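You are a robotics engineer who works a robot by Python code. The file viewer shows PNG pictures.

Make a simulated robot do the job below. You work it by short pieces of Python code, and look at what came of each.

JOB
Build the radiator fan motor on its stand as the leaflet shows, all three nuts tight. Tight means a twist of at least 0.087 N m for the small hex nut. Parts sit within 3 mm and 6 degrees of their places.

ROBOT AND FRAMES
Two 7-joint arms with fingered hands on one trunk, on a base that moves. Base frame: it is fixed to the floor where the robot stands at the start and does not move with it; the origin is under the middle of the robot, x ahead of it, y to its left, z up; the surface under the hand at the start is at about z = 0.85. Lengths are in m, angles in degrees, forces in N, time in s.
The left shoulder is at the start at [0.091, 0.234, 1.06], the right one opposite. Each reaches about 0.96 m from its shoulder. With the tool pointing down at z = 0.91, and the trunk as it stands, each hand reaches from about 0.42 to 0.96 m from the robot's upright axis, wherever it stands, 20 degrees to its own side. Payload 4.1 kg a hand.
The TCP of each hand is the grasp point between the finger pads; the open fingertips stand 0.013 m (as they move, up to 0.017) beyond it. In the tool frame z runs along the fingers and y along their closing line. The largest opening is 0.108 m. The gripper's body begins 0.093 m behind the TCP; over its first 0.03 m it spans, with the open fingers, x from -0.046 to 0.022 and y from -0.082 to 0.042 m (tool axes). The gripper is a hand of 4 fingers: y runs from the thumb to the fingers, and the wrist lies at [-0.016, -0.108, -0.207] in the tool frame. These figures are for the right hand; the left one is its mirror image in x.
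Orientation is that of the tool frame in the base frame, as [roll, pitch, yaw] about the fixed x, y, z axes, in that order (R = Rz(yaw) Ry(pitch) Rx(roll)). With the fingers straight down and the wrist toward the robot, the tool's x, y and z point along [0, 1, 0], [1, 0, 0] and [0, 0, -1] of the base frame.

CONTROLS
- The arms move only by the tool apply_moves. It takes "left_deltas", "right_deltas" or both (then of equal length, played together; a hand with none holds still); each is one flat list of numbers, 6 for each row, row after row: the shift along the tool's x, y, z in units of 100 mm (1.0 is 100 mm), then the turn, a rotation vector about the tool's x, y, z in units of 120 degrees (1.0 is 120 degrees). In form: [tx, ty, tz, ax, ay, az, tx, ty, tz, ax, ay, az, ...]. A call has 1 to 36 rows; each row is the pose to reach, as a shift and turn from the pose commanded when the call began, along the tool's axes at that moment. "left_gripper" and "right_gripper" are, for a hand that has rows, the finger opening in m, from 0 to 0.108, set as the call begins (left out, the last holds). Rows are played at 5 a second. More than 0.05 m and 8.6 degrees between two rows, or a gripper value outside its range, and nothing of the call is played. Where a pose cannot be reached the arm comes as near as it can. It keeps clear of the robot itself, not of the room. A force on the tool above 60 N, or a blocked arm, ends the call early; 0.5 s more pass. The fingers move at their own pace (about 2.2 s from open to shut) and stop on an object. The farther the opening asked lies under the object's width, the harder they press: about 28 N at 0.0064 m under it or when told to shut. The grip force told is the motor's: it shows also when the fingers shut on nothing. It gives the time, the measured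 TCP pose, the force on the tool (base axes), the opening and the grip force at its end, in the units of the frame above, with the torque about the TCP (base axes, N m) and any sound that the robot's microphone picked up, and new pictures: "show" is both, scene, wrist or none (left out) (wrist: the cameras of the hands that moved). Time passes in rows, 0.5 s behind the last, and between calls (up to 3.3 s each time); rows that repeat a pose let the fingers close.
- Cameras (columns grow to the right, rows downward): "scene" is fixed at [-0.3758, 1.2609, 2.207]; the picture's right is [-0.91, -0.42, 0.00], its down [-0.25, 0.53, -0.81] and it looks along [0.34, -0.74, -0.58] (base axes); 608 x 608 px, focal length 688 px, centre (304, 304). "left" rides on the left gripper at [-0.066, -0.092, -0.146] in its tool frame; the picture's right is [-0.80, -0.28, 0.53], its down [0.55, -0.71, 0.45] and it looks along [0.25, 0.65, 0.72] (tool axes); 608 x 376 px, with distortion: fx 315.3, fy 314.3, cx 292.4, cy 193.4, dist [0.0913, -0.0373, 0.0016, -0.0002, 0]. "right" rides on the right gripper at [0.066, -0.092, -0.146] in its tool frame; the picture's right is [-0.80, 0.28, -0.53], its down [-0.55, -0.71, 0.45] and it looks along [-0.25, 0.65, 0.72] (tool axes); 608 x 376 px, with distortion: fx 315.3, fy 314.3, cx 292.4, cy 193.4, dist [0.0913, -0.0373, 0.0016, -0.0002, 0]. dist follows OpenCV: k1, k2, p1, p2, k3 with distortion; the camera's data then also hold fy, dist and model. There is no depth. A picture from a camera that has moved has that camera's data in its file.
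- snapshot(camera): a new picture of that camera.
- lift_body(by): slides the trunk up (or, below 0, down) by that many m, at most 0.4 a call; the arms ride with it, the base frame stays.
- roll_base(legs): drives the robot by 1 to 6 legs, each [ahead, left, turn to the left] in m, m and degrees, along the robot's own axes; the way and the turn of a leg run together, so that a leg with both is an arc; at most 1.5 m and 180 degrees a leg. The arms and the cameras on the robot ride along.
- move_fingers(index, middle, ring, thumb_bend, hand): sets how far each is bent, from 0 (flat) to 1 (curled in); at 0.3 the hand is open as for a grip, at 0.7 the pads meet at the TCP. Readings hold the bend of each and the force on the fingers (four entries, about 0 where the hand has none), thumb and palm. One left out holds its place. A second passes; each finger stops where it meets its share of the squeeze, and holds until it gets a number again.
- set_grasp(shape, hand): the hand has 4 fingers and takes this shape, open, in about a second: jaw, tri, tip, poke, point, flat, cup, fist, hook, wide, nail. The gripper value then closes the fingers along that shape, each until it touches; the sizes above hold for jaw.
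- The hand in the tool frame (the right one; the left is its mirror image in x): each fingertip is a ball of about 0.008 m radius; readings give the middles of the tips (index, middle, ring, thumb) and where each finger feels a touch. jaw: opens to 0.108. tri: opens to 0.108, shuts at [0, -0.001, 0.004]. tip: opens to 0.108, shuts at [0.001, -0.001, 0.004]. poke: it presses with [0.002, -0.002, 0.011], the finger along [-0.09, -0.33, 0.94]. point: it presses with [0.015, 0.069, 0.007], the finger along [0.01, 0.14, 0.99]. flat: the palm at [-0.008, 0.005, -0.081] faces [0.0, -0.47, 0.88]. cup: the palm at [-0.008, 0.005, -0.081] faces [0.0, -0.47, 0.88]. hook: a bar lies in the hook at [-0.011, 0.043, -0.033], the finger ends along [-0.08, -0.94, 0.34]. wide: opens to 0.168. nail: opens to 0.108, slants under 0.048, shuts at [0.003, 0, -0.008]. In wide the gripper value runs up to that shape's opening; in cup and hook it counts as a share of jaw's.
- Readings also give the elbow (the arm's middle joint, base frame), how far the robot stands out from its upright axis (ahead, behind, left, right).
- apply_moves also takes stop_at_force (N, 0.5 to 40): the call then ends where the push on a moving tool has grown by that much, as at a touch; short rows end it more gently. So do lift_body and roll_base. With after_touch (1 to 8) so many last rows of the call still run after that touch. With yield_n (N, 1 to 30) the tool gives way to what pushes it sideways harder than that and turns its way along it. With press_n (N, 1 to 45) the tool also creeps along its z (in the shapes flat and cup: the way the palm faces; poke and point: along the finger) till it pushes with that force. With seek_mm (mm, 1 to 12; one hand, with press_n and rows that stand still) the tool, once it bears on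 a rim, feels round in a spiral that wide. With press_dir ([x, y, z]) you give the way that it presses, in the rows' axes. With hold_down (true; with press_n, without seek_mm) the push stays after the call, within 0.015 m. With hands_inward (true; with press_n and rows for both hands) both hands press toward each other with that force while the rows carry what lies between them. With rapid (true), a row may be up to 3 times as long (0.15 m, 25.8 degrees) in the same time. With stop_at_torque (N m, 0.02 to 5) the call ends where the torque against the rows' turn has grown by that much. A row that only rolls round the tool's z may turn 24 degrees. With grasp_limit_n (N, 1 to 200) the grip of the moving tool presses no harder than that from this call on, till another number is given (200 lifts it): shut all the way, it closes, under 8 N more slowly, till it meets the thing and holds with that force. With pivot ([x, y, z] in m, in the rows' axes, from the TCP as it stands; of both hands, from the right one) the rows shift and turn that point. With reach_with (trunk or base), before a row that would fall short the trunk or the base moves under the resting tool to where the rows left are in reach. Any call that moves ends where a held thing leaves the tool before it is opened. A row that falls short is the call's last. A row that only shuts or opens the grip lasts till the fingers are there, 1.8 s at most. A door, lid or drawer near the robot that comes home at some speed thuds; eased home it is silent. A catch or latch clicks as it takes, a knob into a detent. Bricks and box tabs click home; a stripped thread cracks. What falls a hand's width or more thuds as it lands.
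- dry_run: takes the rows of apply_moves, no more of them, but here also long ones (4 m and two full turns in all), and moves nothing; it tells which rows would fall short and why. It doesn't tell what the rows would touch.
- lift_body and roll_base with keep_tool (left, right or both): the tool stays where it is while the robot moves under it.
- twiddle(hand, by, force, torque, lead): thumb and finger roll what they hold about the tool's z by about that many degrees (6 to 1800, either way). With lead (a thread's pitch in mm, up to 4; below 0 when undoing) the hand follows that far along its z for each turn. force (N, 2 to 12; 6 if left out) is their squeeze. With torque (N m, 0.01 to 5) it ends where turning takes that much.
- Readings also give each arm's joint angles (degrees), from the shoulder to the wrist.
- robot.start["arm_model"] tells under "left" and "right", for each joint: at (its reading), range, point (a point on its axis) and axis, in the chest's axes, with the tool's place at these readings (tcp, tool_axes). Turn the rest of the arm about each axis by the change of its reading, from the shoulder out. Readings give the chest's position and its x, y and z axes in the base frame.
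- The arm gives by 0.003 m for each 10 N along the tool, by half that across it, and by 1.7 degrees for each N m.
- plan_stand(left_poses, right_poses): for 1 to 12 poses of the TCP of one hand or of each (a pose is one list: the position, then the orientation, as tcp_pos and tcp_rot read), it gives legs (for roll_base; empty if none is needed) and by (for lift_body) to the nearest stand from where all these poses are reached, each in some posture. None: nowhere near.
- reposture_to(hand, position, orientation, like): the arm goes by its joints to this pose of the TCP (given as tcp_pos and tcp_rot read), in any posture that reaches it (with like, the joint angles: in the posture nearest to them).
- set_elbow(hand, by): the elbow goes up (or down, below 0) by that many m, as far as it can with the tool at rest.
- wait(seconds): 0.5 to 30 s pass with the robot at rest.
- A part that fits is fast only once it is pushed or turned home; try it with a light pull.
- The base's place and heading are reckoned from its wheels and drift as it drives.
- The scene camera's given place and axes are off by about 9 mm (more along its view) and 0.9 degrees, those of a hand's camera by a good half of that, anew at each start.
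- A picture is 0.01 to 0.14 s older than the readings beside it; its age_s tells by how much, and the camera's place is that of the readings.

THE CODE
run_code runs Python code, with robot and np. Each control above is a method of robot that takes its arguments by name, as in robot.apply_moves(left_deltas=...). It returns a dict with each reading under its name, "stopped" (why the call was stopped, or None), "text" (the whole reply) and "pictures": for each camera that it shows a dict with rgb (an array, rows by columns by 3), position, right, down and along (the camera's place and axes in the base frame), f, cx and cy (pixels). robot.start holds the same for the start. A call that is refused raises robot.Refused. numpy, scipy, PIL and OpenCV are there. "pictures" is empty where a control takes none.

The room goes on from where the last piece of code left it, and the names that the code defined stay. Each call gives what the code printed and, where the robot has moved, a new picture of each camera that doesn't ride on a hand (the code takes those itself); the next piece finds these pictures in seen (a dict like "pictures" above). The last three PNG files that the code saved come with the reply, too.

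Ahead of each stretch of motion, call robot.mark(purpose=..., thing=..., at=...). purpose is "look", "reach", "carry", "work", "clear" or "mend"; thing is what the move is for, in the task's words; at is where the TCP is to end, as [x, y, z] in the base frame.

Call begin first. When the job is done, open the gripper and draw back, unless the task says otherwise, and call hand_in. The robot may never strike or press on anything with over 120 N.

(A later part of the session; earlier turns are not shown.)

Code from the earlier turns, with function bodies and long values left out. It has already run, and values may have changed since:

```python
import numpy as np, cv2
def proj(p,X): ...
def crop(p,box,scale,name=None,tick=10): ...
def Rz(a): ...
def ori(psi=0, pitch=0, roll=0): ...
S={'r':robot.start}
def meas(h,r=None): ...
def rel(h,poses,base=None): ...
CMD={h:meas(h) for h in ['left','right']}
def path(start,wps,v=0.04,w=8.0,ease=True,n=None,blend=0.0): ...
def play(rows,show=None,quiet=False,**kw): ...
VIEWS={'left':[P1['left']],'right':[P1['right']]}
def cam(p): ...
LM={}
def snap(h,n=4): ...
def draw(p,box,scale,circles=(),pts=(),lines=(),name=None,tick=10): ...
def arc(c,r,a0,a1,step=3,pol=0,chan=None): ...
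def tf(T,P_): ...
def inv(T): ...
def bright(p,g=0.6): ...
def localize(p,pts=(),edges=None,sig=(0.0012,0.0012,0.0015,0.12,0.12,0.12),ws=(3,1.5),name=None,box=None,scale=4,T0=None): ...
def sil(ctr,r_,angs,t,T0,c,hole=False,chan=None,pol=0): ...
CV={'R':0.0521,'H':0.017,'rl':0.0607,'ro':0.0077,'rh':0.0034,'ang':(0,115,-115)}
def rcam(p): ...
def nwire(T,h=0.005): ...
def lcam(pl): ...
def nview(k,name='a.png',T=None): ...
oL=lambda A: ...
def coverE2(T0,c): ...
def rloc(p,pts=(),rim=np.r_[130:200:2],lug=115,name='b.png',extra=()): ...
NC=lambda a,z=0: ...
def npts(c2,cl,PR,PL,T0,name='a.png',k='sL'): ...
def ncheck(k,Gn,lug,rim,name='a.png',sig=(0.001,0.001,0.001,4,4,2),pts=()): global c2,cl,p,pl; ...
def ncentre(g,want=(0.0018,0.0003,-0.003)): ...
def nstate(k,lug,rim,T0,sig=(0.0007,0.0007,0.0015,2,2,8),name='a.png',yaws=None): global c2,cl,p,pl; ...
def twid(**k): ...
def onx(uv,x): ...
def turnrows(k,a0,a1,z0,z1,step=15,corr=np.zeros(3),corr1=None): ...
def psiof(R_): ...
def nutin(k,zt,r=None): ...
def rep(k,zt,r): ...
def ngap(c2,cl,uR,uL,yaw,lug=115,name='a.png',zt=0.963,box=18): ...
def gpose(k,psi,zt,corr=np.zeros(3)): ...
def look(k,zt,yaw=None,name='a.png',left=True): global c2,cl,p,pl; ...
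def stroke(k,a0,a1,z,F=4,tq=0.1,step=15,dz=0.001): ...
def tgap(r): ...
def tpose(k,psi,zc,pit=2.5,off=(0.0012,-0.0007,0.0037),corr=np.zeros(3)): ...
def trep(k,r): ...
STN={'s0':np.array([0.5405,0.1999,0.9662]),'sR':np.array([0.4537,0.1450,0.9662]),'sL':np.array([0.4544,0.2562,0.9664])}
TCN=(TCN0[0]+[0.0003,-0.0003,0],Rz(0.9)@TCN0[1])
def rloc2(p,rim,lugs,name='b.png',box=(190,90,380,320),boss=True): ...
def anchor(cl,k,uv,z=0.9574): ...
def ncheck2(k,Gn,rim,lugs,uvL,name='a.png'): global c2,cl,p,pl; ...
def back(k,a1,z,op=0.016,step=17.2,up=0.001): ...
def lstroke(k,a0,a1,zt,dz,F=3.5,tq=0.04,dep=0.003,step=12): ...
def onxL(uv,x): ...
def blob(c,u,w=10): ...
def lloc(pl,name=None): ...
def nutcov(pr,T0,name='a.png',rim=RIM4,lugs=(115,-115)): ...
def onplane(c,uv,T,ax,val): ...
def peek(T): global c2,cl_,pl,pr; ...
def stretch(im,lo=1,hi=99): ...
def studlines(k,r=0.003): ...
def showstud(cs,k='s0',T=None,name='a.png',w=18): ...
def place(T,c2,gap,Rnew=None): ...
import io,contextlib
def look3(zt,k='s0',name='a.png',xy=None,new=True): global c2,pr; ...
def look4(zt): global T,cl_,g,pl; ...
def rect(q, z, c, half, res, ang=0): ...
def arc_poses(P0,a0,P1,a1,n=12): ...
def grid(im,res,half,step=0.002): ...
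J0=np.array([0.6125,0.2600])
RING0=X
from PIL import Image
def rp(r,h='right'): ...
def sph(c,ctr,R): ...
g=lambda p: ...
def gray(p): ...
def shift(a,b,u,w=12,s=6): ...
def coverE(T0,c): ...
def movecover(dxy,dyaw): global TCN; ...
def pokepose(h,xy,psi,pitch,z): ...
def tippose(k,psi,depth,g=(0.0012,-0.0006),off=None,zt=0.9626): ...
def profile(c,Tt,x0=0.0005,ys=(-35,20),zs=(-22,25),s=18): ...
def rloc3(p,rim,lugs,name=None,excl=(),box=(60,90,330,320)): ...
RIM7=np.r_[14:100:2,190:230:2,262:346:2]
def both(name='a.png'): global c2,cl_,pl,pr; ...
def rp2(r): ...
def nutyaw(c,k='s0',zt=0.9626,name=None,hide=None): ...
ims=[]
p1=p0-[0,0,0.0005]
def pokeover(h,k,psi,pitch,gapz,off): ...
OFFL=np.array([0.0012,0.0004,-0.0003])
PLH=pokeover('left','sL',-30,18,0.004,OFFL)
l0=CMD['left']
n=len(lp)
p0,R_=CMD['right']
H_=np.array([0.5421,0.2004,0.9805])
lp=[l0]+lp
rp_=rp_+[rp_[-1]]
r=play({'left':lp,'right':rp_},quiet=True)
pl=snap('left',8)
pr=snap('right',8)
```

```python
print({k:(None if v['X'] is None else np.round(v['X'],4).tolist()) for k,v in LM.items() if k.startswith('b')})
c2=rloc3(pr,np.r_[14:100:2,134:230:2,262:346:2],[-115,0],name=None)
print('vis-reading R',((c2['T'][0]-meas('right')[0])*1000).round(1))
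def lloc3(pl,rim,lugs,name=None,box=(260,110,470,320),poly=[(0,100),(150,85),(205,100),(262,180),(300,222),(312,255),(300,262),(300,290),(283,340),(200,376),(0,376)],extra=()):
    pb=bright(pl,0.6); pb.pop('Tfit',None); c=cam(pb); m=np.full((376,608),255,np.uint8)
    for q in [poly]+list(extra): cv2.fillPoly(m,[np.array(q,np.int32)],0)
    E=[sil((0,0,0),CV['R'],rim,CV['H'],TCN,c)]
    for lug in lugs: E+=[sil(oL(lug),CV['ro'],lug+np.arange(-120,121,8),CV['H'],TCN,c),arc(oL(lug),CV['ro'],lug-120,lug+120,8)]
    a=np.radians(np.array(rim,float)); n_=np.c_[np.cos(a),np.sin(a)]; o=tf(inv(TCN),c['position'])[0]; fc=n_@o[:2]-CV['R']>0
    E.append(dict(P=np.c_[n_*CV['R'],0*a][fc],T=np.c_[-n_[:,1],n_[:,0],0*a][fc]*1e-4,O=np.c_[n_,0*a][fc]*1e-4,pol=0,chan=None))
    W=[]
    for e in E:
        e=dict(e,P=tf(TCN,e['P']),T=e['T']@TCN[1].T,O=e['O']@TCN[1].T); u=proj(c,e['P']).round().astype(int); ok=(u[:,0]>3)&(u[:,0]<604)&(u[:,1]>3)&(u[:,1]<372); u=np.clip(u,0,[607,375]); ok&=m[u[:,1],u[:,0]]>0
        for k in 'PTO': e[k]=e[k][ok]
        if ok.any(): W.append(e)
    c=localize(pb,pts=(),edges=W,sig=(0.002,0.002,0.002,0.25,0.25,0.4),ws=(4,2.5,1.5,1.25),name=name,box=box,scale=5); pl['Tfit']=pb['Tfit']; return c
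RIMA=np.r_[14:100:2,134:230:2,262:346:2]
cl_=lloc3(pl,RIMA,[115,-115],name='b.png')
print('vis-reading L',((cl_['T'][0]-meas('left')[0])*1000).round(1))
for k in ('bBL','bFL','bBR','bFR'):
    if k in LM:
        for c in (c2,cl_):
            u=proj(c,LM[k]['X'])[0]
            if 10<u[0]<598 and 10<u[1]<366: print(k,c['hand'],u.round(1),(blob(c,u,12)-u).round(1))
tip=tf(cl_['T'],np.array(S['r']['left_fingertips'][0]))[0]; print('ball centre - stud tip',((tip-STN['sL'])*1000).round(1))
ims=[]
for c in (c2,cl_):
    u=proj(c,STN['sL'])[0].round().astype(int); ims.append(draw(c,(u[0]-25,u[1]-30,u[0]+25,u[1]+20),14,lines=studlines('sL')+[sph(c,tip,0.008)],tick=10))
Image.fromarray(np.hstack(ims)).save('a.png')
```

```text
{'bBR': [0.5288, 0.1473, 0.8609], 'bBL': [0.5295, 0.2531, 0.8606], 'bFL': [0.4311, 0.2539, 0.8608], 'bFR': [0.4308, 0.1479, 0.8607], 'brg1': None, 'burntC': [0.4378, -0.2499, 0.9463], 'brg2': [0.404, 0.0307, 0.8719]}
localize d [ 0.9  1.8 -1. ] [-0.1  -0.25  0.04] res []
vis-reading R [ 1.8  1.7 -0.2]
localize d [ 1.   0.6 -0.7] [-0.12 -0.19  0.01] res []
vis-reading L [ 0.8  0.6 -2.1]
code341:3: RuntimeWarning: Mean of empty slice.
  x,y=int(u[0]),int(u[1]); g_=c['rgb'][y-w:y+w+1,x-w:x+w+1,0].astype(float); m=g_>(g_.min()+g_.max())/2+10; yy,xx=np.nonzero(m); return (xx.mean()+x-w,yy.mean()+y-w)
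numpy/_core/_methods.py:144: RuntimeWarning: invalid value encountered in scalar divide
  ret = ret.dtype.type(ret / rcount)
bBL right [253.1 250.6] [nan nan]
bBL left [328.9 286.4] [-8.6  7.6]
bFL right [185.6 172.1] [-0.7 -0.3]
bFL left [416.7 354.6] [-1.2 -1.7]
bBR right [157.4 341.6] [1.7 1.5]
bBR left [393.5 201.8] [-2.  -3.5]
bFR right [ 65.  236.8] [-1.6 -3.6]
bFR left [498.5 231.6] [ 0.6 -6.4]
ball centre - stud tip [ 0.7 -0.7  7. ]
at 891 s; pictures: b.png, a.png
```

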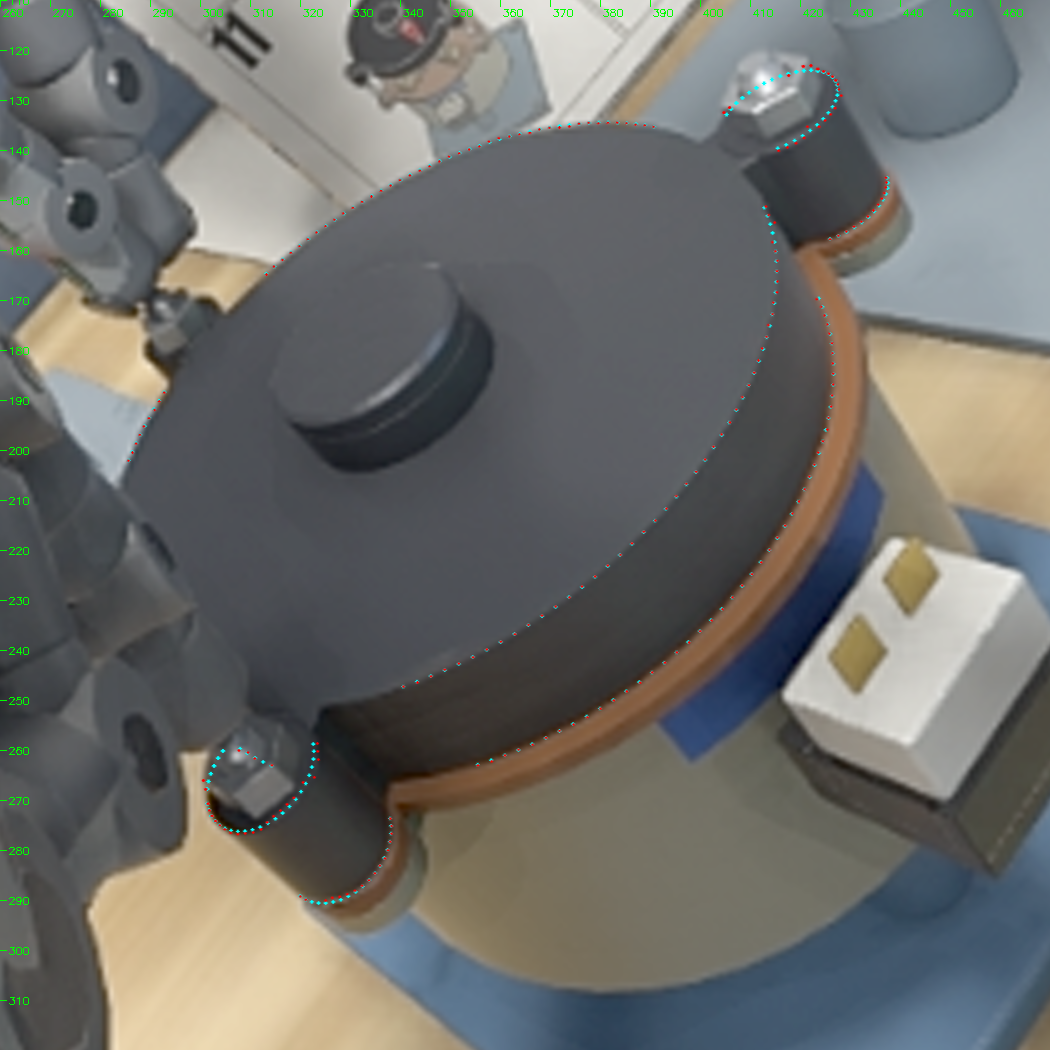

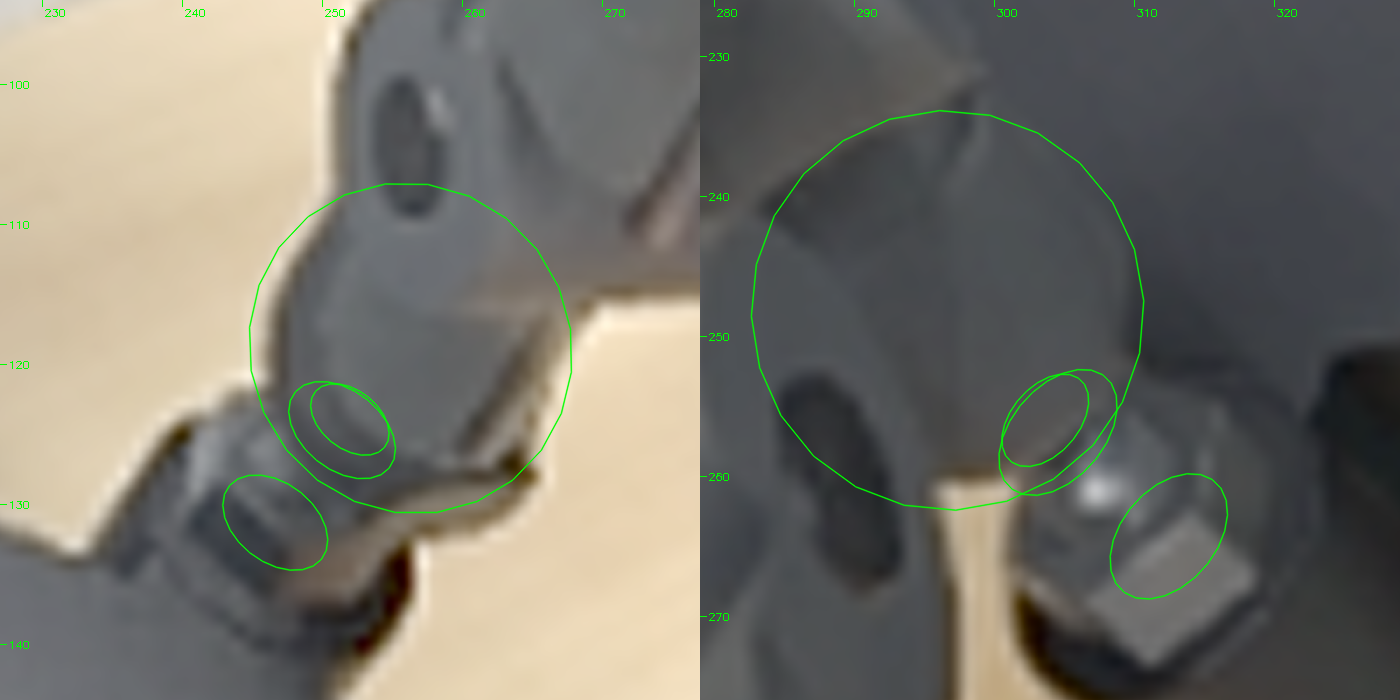

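```python
l0=CMD['left']; l1=(np.array([l0[0][0],l0[0][1],0.9755]),l0[1])
robot.mark(purpose='reach',thing='small hex nut 3',at=[0.5421,0.2006,0.9708])
p0,R_=CMD['right']; p1=np.array([0.5419,0.2006,0.9712])
lp=[(l0[0]+(l1[0]-l0[0])*s,l0[1]) for s in (0.3,0.55,0.75,0.9,1,1)]
rp_=[(p0+(p1-p0)*s,R_) for s in (0,0,0.3,0.65,0.9,1)]
r=play({'left':lp,'right':rp_},quiet=True,right_gripper=0.013); rp2(r); print(r.get('left_touch'))
def both(name='a.png',k='s0'):
    global pr,pl,c2,cl_
    with contextlib.redirect_stdout(io.StringIO()):
        pr=snap('right',8); c2=rloc3(pr,RIMA,[-115,0]); pl=snap('left',12); cl_=lloc3(pl,RIMA,[-115],extra=[[(240,120),(300,130),(305,190),(270,200)]])
    T,im2=nutyaw(c2,k); u=proj(cl_,T[0])[0].round().astype(int); im=draw(cl_,(u[0]-26,u[1]-26,u[0]+16,u[1]+16),12,lines=nwire(T)[:1],tick=0)
    Image.fromarray(np.hstack([im2,im])).save(name); print('vis-reading',((c2['T'][0]-meas('right')[0])*1000).round(1),'nut in tool',(tf(inv(c2['T']),np.r_[STN[k][:2],0.9626])[0]*1000).round(1))
both()
```

```text
t 893.2 stop None p [0.5427 0.2006 0.9708] psi 109.7 F [-0.3, 1.2, 0.1] T [0.03, 0.0, -0.02] open 0.0124 gf 0.0 ff [0.0, 0.0, 0.0, 0.0, 0.0, 0.0] 
   touch None tips [[0.0017, 0.0141, 0.0053], [0.0003, -0.0156, 0.0032]] gap 29.7
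   mean R None | left [0.4553, 0.2576, 0.975] [-0.8, -1.3, 9.7] None None 9.2 | dz -0.4
[[-0.0025, -0.0013, 0.0081], None, None, None]
nut s0 [0.5411 0.2012 0.9625] yaw 59.6
vis-reading [ 1.   1.2 -0.5] nut in tool [1.9 0.4 7.7]
at 893 s; pictures: scene, a.png
```

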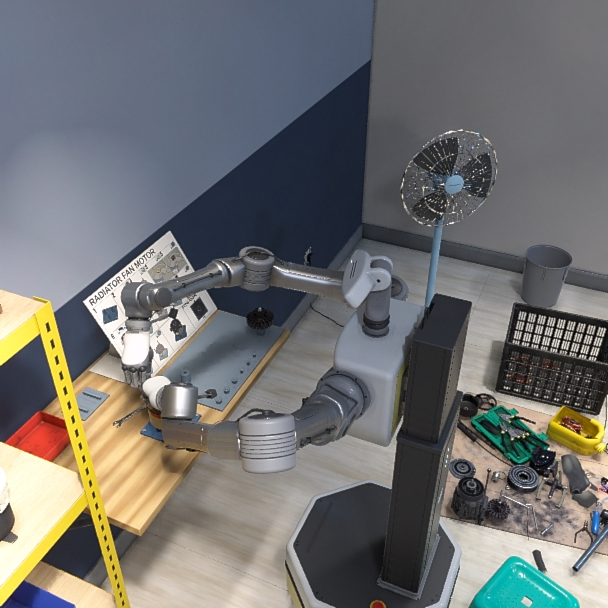

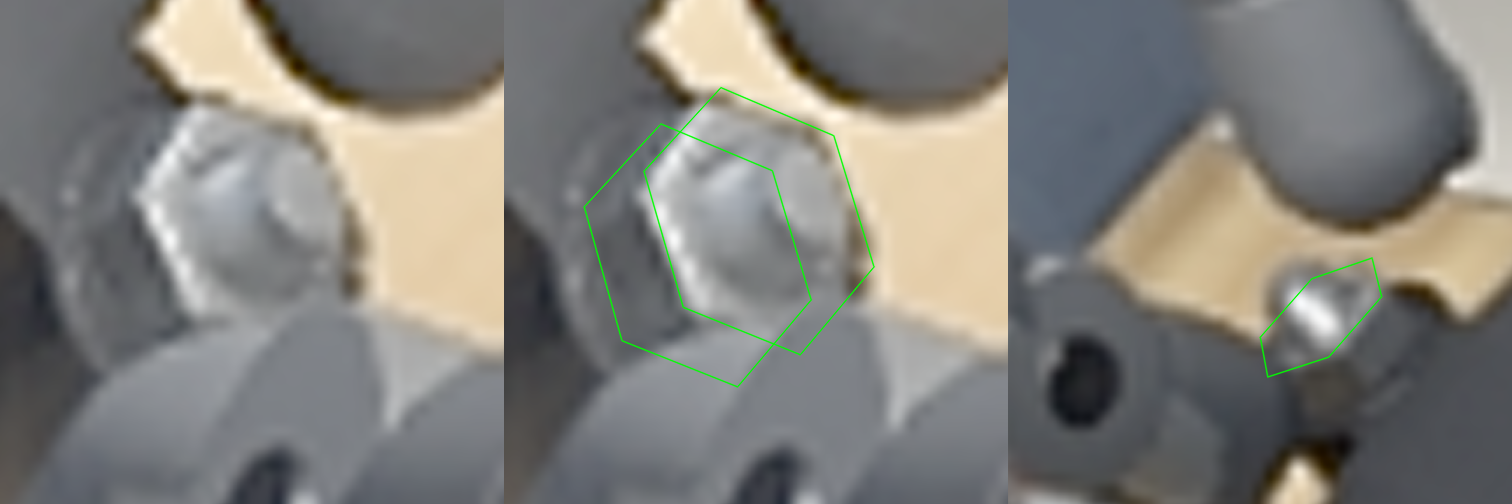

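```python
p0,R_=CMD['right']; p1=p0+R_@np.array([0.0002,0.0010,0.0009]); print(p1)
r=play({'right':[(p1,R_)]*2},quiet=True,right_gripper=0.0,grasp_limit_n=5); rp2(r)
both()
```

```text
[0.54137004 0.20147129 0.9703    ]
t 894.1 stop None p [0.5419 0.2013 0.9719] psi 109.7 F [0.9, 0.6, 2.6] T [0.0, 0.01, -0.01] open 0.0039 gf 5.3 ff [3.9, 0.1, 0.0, 0.0, 3.9, 0.0] 
   touch [[0.0017, 0.005, 0.0083], None, None, [0.0016, -0.006, 0.0075]] tips [[0.0007, 0.0088, 0.0047], [0.0009, -0.0115, 0.0029]] gap 20.3
   mean R None | left [0.455, 0.2577, 0.975] [-0.1, -0.8, 9.0] None None 9.1 | dz 1.6
nut s0 [0.5406 0.2011 0.9623] yaw 44.6
vis-reading [ 1.4  2.1 -2. ] nut in tool [ 2.1 -1.3  7.3]
at 894 s; pictures: scene, a.png
```

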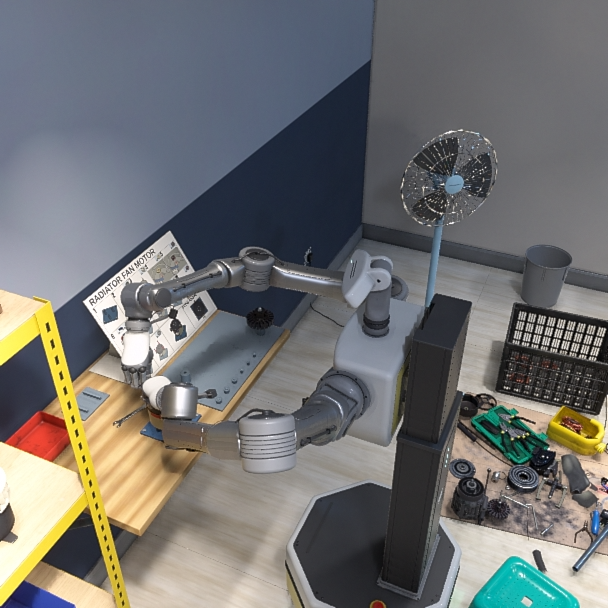

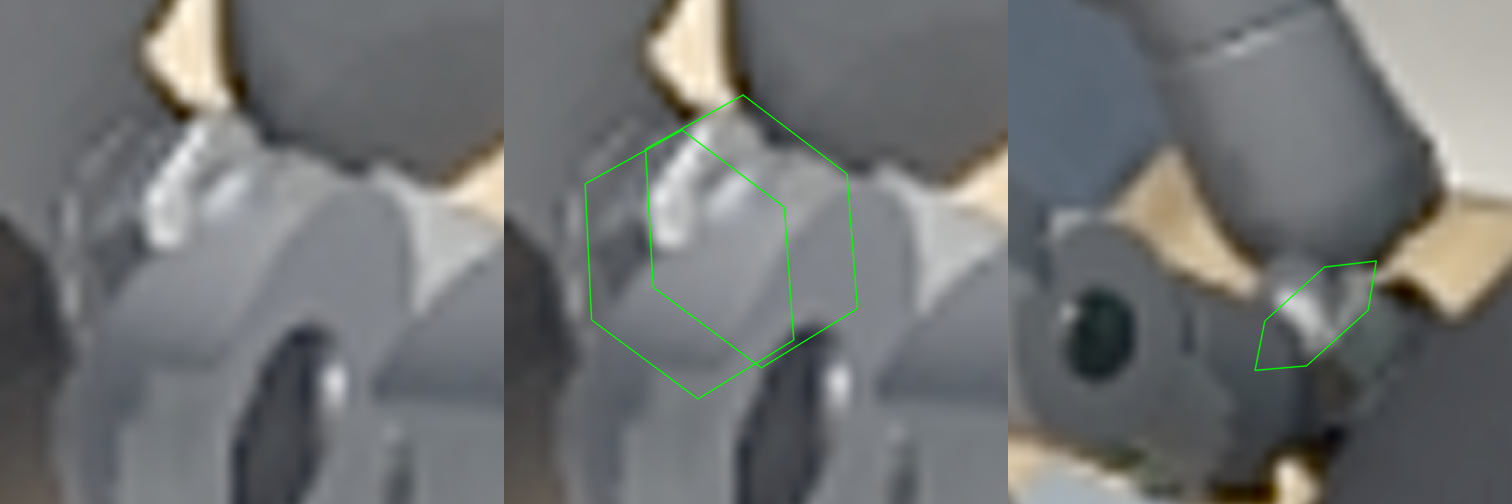

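```python
p0,R_=CMD['right']; p1=p0-[0,0,0.0012]
robot.mark(purpose='work',thing='small hex nut 3',at=[float(v) for v in p1])
r=play({'right':[(p1,R_)]*2},quiet=True,right_gripper=0.0,grasp_limit_n=11); rp2(r)
```

```text
t 894.8 stop None p [0.5433 0.201  0.9712] psi 109.7 F [0.6, -0.1, 5.7] T [0.04, 0.03, -0.05] open 0.0037 gf 4.6 ff [5.7, 0.0, 0.1, 0.0, 4.7, 0.1] 
   touch [[0.0012, 0.0035, 0.0078], None, None, [0.0011, -0.0036, 0.0064]] tips [[0.0022, 0.0065, 0.0045], [0.0013, -0.0095, 0.0029]] gap 16.0
   mean R None | left [0.455, 0.2576, 0.975] [-0.8, -0.4, 8.6] None None 9.2 | dz 2.1
at 895 s; pictures: scene
```

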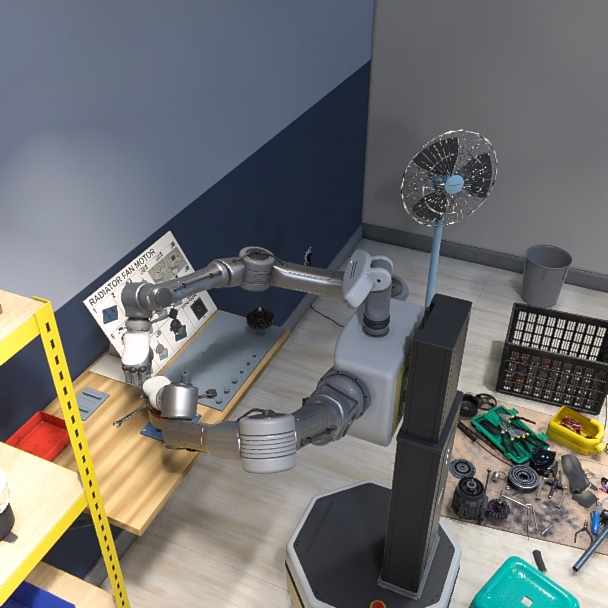

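```python
prA,plA,c2A,clA=pr,pl,c2,cl_
both(name='b.png'); print(S['r']['text'].split('right_tcp_pos')[1][:900])
ims=[]
for q,l in ((c2A,clA),(c2,cl_)):
    ims.append(np.hstack([crop(q,(268,225,328,295),10,None,tick=10),crop(l,(258,135,328,205),10,None,tick=10)]))
Image.fromarray(np.vstack(ims)).save('a.png')
```

```text
nut s0 [0.5413 0.2003 0.9621] yaw 7.7
vis-reading [-0.4  2.2 -0.5] nut in tool [ 1.6 -1.2  8.1]
: [0.5433, 0.201, 0.9712]
right_tcp_rot: [-179.9, 0.0, -160.3]
right_force: [0.6, -0.1, 5.7]
right_wrist_torque: [0.04, 0.03, -0.05]
right_opening: 0.0037
right_gripper_force: 4.6
right_shape: tip
right_bend: [0.7, 0.97, 0.99, 0.69]
right_finger forces: [5.7, 0.0, 0.1, 0.0, 4.7, 0.1]
right_fingertips: [[0.0022, 0.0065, 0.0045], [-0.0095, -0.0042, -0.0583], [-0.0272, -0.0071, -0.0666], [0.0013, -0.0095, 0.0029]]
right_touch: [[0.0012, 0.0035, 0.0078], -, -, [0.0011, -0.0036, 0.0064]]
right_joint angles: [104.0, 7.7, -64.7, 58.9, 118.3, -70.2, -38.5]
right_elbow: [0.411, -0.1847, 1.1425]
right joints allow a turn about the tool's z of: [90.0, -20.0]
trunk travel left (down, up): [-0.552, 0.388]
robot x, y, heading: [-0.0406, -0.0697, -0.0]
stands out: [0.687, 0.289, 0.64, 0.313]
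chest position: [-0.0375, -0.0702, 1.0455]
chest axes: [[1.0, -0.0009, -0.0023], [0.0009, 1.0, -0.0018], [0.0023
at 895 s; pictures: b.png, a.png
```

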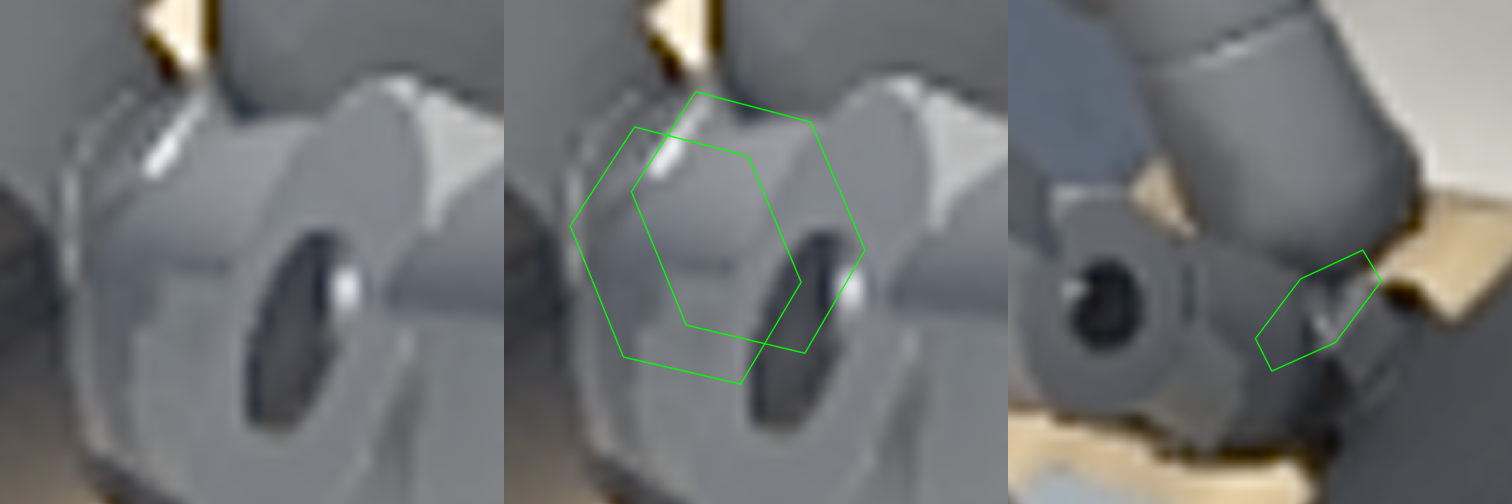

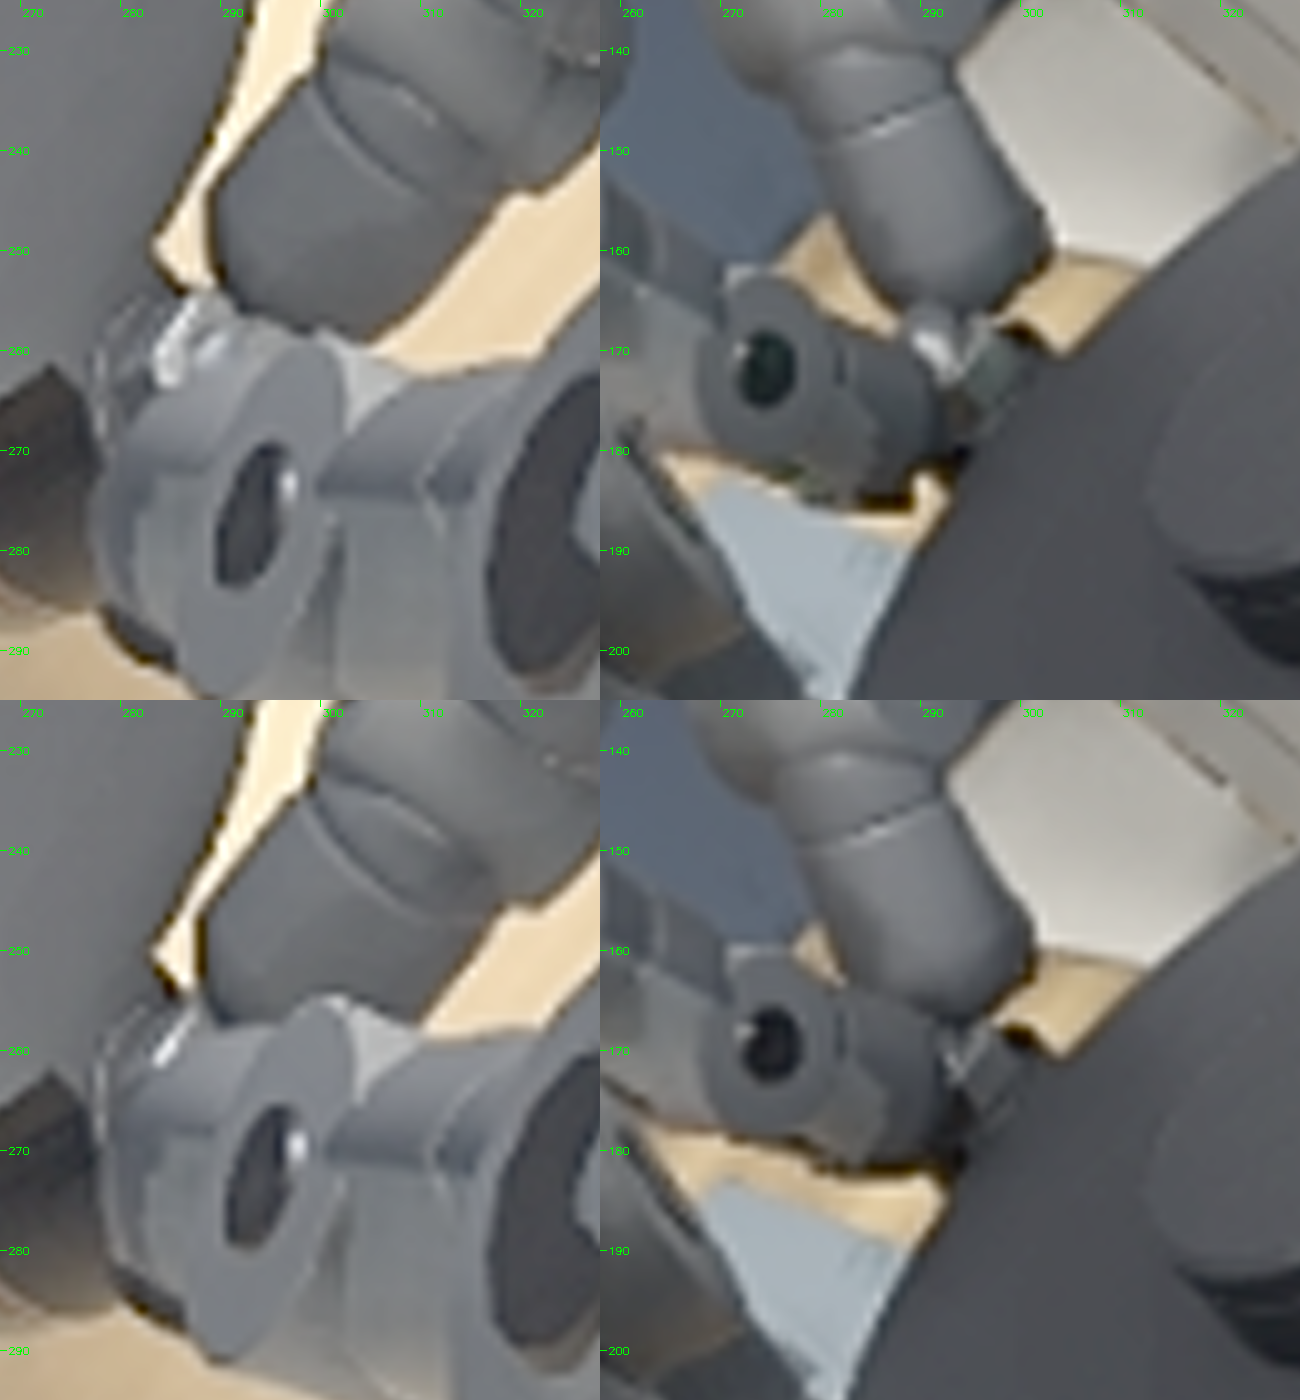

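```python
p0,R_=CMD['right']; p1=p0-[0,0,0.0008]
r=play({'right':[(p1,R_)]*3},quiet=True,right_gripper=0.0,grasp_limit_n=18); rp2(r); print(r['right_bend'])
print([l for l in r['text'].split('\n') if not l.startswith(('left_','right_','chest','trunk','robot x','stands'))])
```

```text
t 895.8 stop None p [0.5435 0.2014 0.9709] psi 109.7 F [1.2, -0.2, 7.3] T [-0.01, 0.0, 0.0] open 0.0041 gf 5.9 ff [6.8, 0.0, 0.0, 0.0, 5.4, 0.0] 
   touch [[0.0021, 0.0041, 0.0083], None, None, [0.0024, -0.0047, 0.0062]] tips [[0.0022, 0.0065, 0.0045], [0.0013, -0.0095, 0.0029]] gap 16.0
   mean R [1.12, -0.13, 7.52] | left [0.4549, 0.2576, 0.975] [-0.7, -0.5, 8.4] [-1.1, 0.08, 9.11] None 8.6 | dz 2.6
[0.7, 0.96, 0.98, 0.68]
['time_s: 895.8', "right joints allow a turn about the tool's z of: [90.0, -20.0]"]
at 896 s; pictures: scene
```

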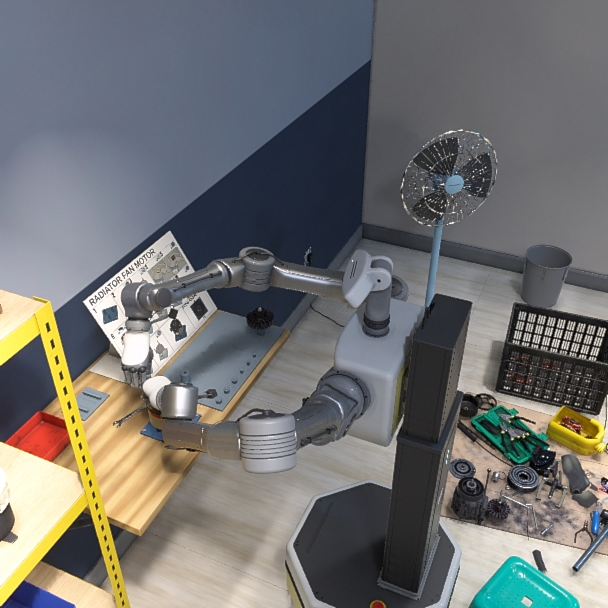

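```python
def twist(h,d,step=9,piv=(0.0018,-0.0005,0),dz=0.0,**kw):
    p0,R_=CMD[h]; c=p0+R_@np.array(piv); n=int(np.ceil(abs(d)/step-1e-6)); rows=[]
    for i in range(1,n+1):
        Rr=Rz(d*i/n); rows.append((c+Rr@(p0-c)-[0,0,dz*i/n],Rr@R_))
    return play({h:rows},quiet=True,**kw)
CMDSAVE=CMD['right']
r=twist('right',-36,stop_at_torque=0.08); rp2(r)
print([l for l in r['text'].split('\n') if not l.startswith(('left_','right_','chest','trunk','robot x','stands'))])
both()
```

```text
t 897.1 stop None p [0.5424 0.2015 0.9713] psi 74.0 F [0.9, -0.6, 6.8] T [0.01, 0.0, 0.03] open 0.0044 gf 4.9 ff [6.7, 0.0, 0.1, 0.0, 4.8, 0.0] 
   touch [[0.0019, 0.0035, 0.0069], None, None, [0.001, -0.0036, 0.0051]] tips [[0.0022, 0.0065, 0.0045], [0.001, -0.0087, 0.0018]] gap 15.2
   mean R None | left [0.4567, 0.2576, 0.9725] [5.8, -0.6, 1.9] None None 5.3 | dz 3.0
['time_s: 897.1', "right joints allow a turn about the tool's z of: [60.0, -50.0]"]
nut s0 [0.5412 0.2015 0.9624] yaw 24.4
vis-reading [ 1.2 -0.2 -1.2] nut in tool [ 1.8 -0.3  7.5]
at 897 s; pictures: scene, a.png
```

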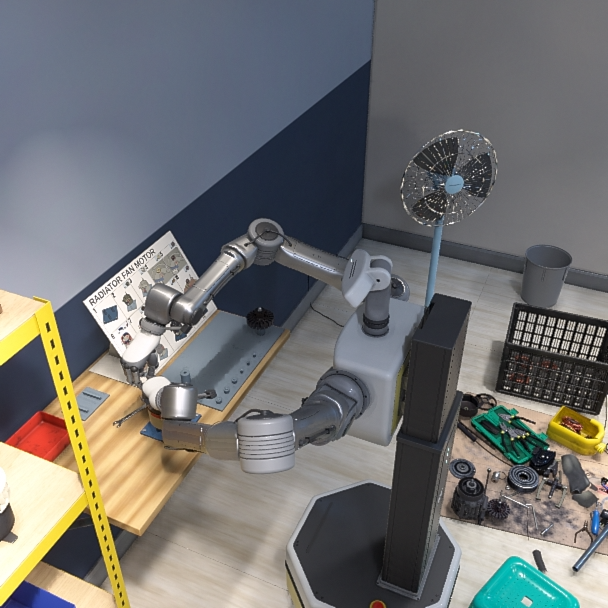

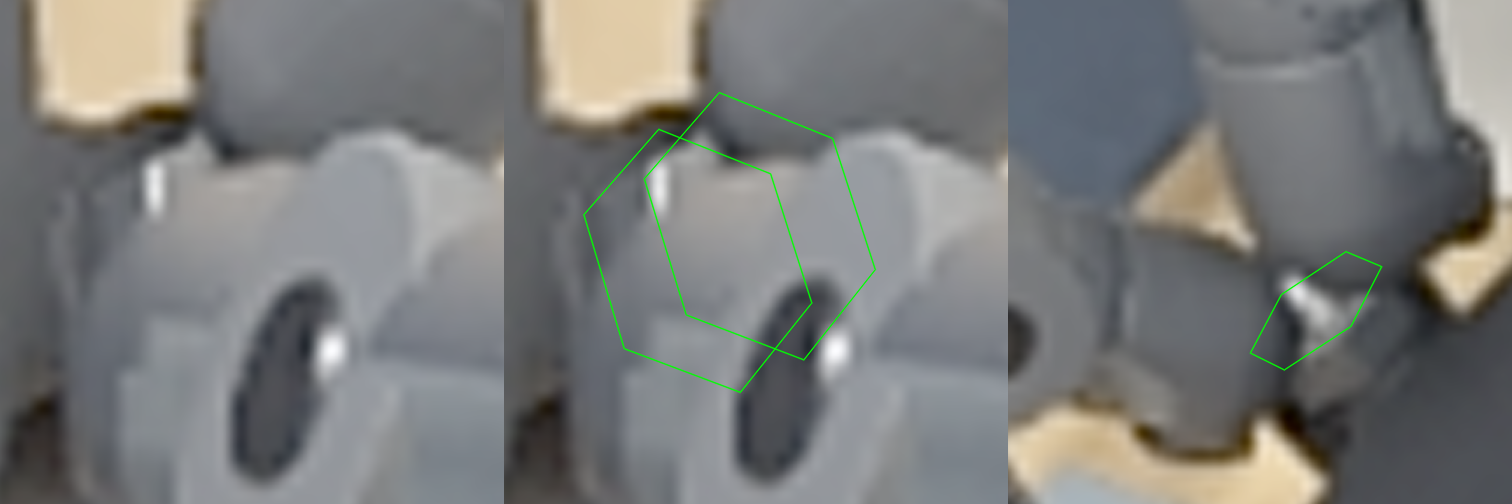

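```python
p0,R_=CMD['right']; l0=CMD['left']
robot.mark(purpose='clear',thing='small hex nut 3',at=[float(p0[0]),float(p0[1]),0.990])
rp_=[(np.r_[p0[:2],z],R_) for z in (0.9715,0.9745,0.982,0.990)]
lp=[(l0[0]+d,l0[1]) for d in np.array([[0.0015,0,0.002],[0.002,0.001,0.007],[0.002,0.005,0.017],[0.002,0.012,0.028]])]
r=play({'left':lp,'right':rp_},quiet=True,right_gripper=0.022); rp2(r)
both()
found=[]
for h,o in (('left','right'),('right','left')):
    for i,v in enumerate(VIEWS[h]):
        rd=v['reading']
        if o+'_tcp_pos' not in rd: continue
        To=meas(o,rd); cp=tf(To,np.array([0.066 if o=='right' else -0.066,-0.092,-0.146]))[0]
        d=cp-v['position']
        if d@v['along']>0.05:
            u=proj(v,cp)[0]
            if 30<u[0]<578 and 20<u[1]<356 and v['mask'][int(u[1]),int(u[0])]>0: found.append((round(float(np.linalg.norm(d)),2),h,i,u.round().tolist()))
print(sorted(found)[:12])
```

```text
t 898.4 stop None p [0.5412 0.2004 0.9898] psi 74.1 F [0.4, 0.8, 0.1] T [0.0, 0.01, 0.01] open 0.0224 gf 0.1 ff [0.0, 0.0, 0.0, 0.0, 0.0, 0.1] 
   touch None tips [[0.0, 0.0176, 0.0044], [-0.0014, -0.019, 0.0035]] gap 36.6
   mean R None | left [0.4564, 0.2698, 0.9983] [0.4, 0.7, 0.1] None None 0.0 | dz -0.2
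nut s0 [0.5409 0.2013 0.9623] yaw 10.1
vis-reading [ 1.5  1.  -1.4] nut in tool [ 0.9 -0.  25.8]
[(0.1, 'left', 106, [405.0, 274.0]), (0.11, 'left', 101, [428.0, 280.0]), (0.15, 'left', 28, [528.0, 136.0]), (0.15, 'left', 70, [422.0, 185.0]), (0.15, 'left', 71, [428.0, 188.0]), (0.17, 'left', 29, [518.0, 171.0]), (0.17, 'left', 30, [517.0, 171.0]), (0.47, 'right', 66, [472.0, 88.0])]
at 898 s; pictures: scene, a.png
```

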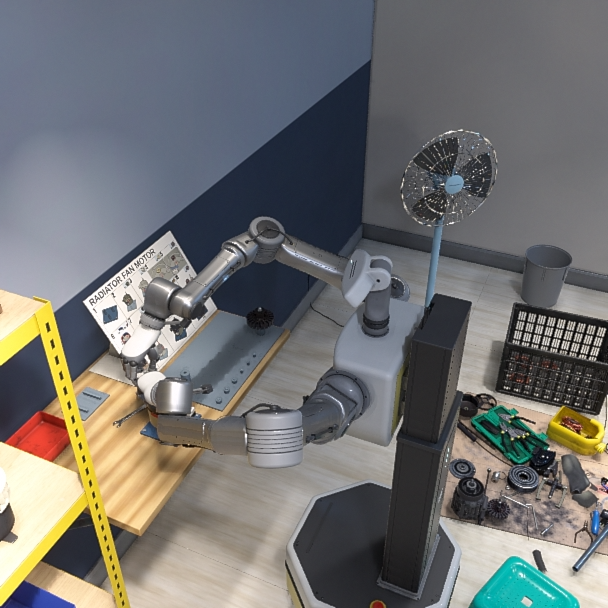

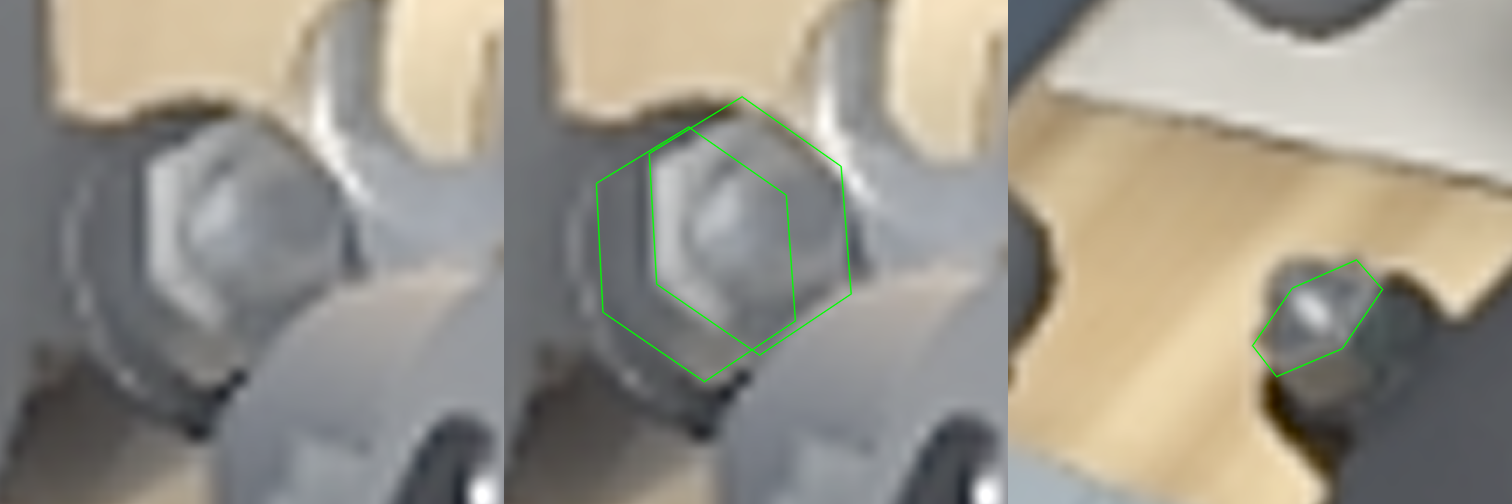

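```python
ims=[]
for i in (106,28,70,29):
    v=VIEWS['left'][i]; To=meas('right',v['reading']); cp=np.array([0.066,-0.092,-0.146])
    L_=[tf(To,np.array([cp,cp+d])) for d in np.eye(3)*0.03]
    ims.append(draw(bright(v,0.7),(300,0,608,376),2,lines=L_,tick=50))
Image.fromarray(np.vstack([np.hstack(ims[:2]),np.hstack(ims[2:])])).save('a.png')
print(J0,RING0)
Image.fromarray(np.vstack([np.clip(bright(q,0.7)['rgb'],0,255).astype(np.uint8) for q in (pr,pl)])).resize((1216,1504),Image.BICUBIC).save('b.png')
```

```text
[0.6125 0.26  ] [0.57470595 0.14271473 0.85709379]
at 898 s; pictures: a.png, b.png
```

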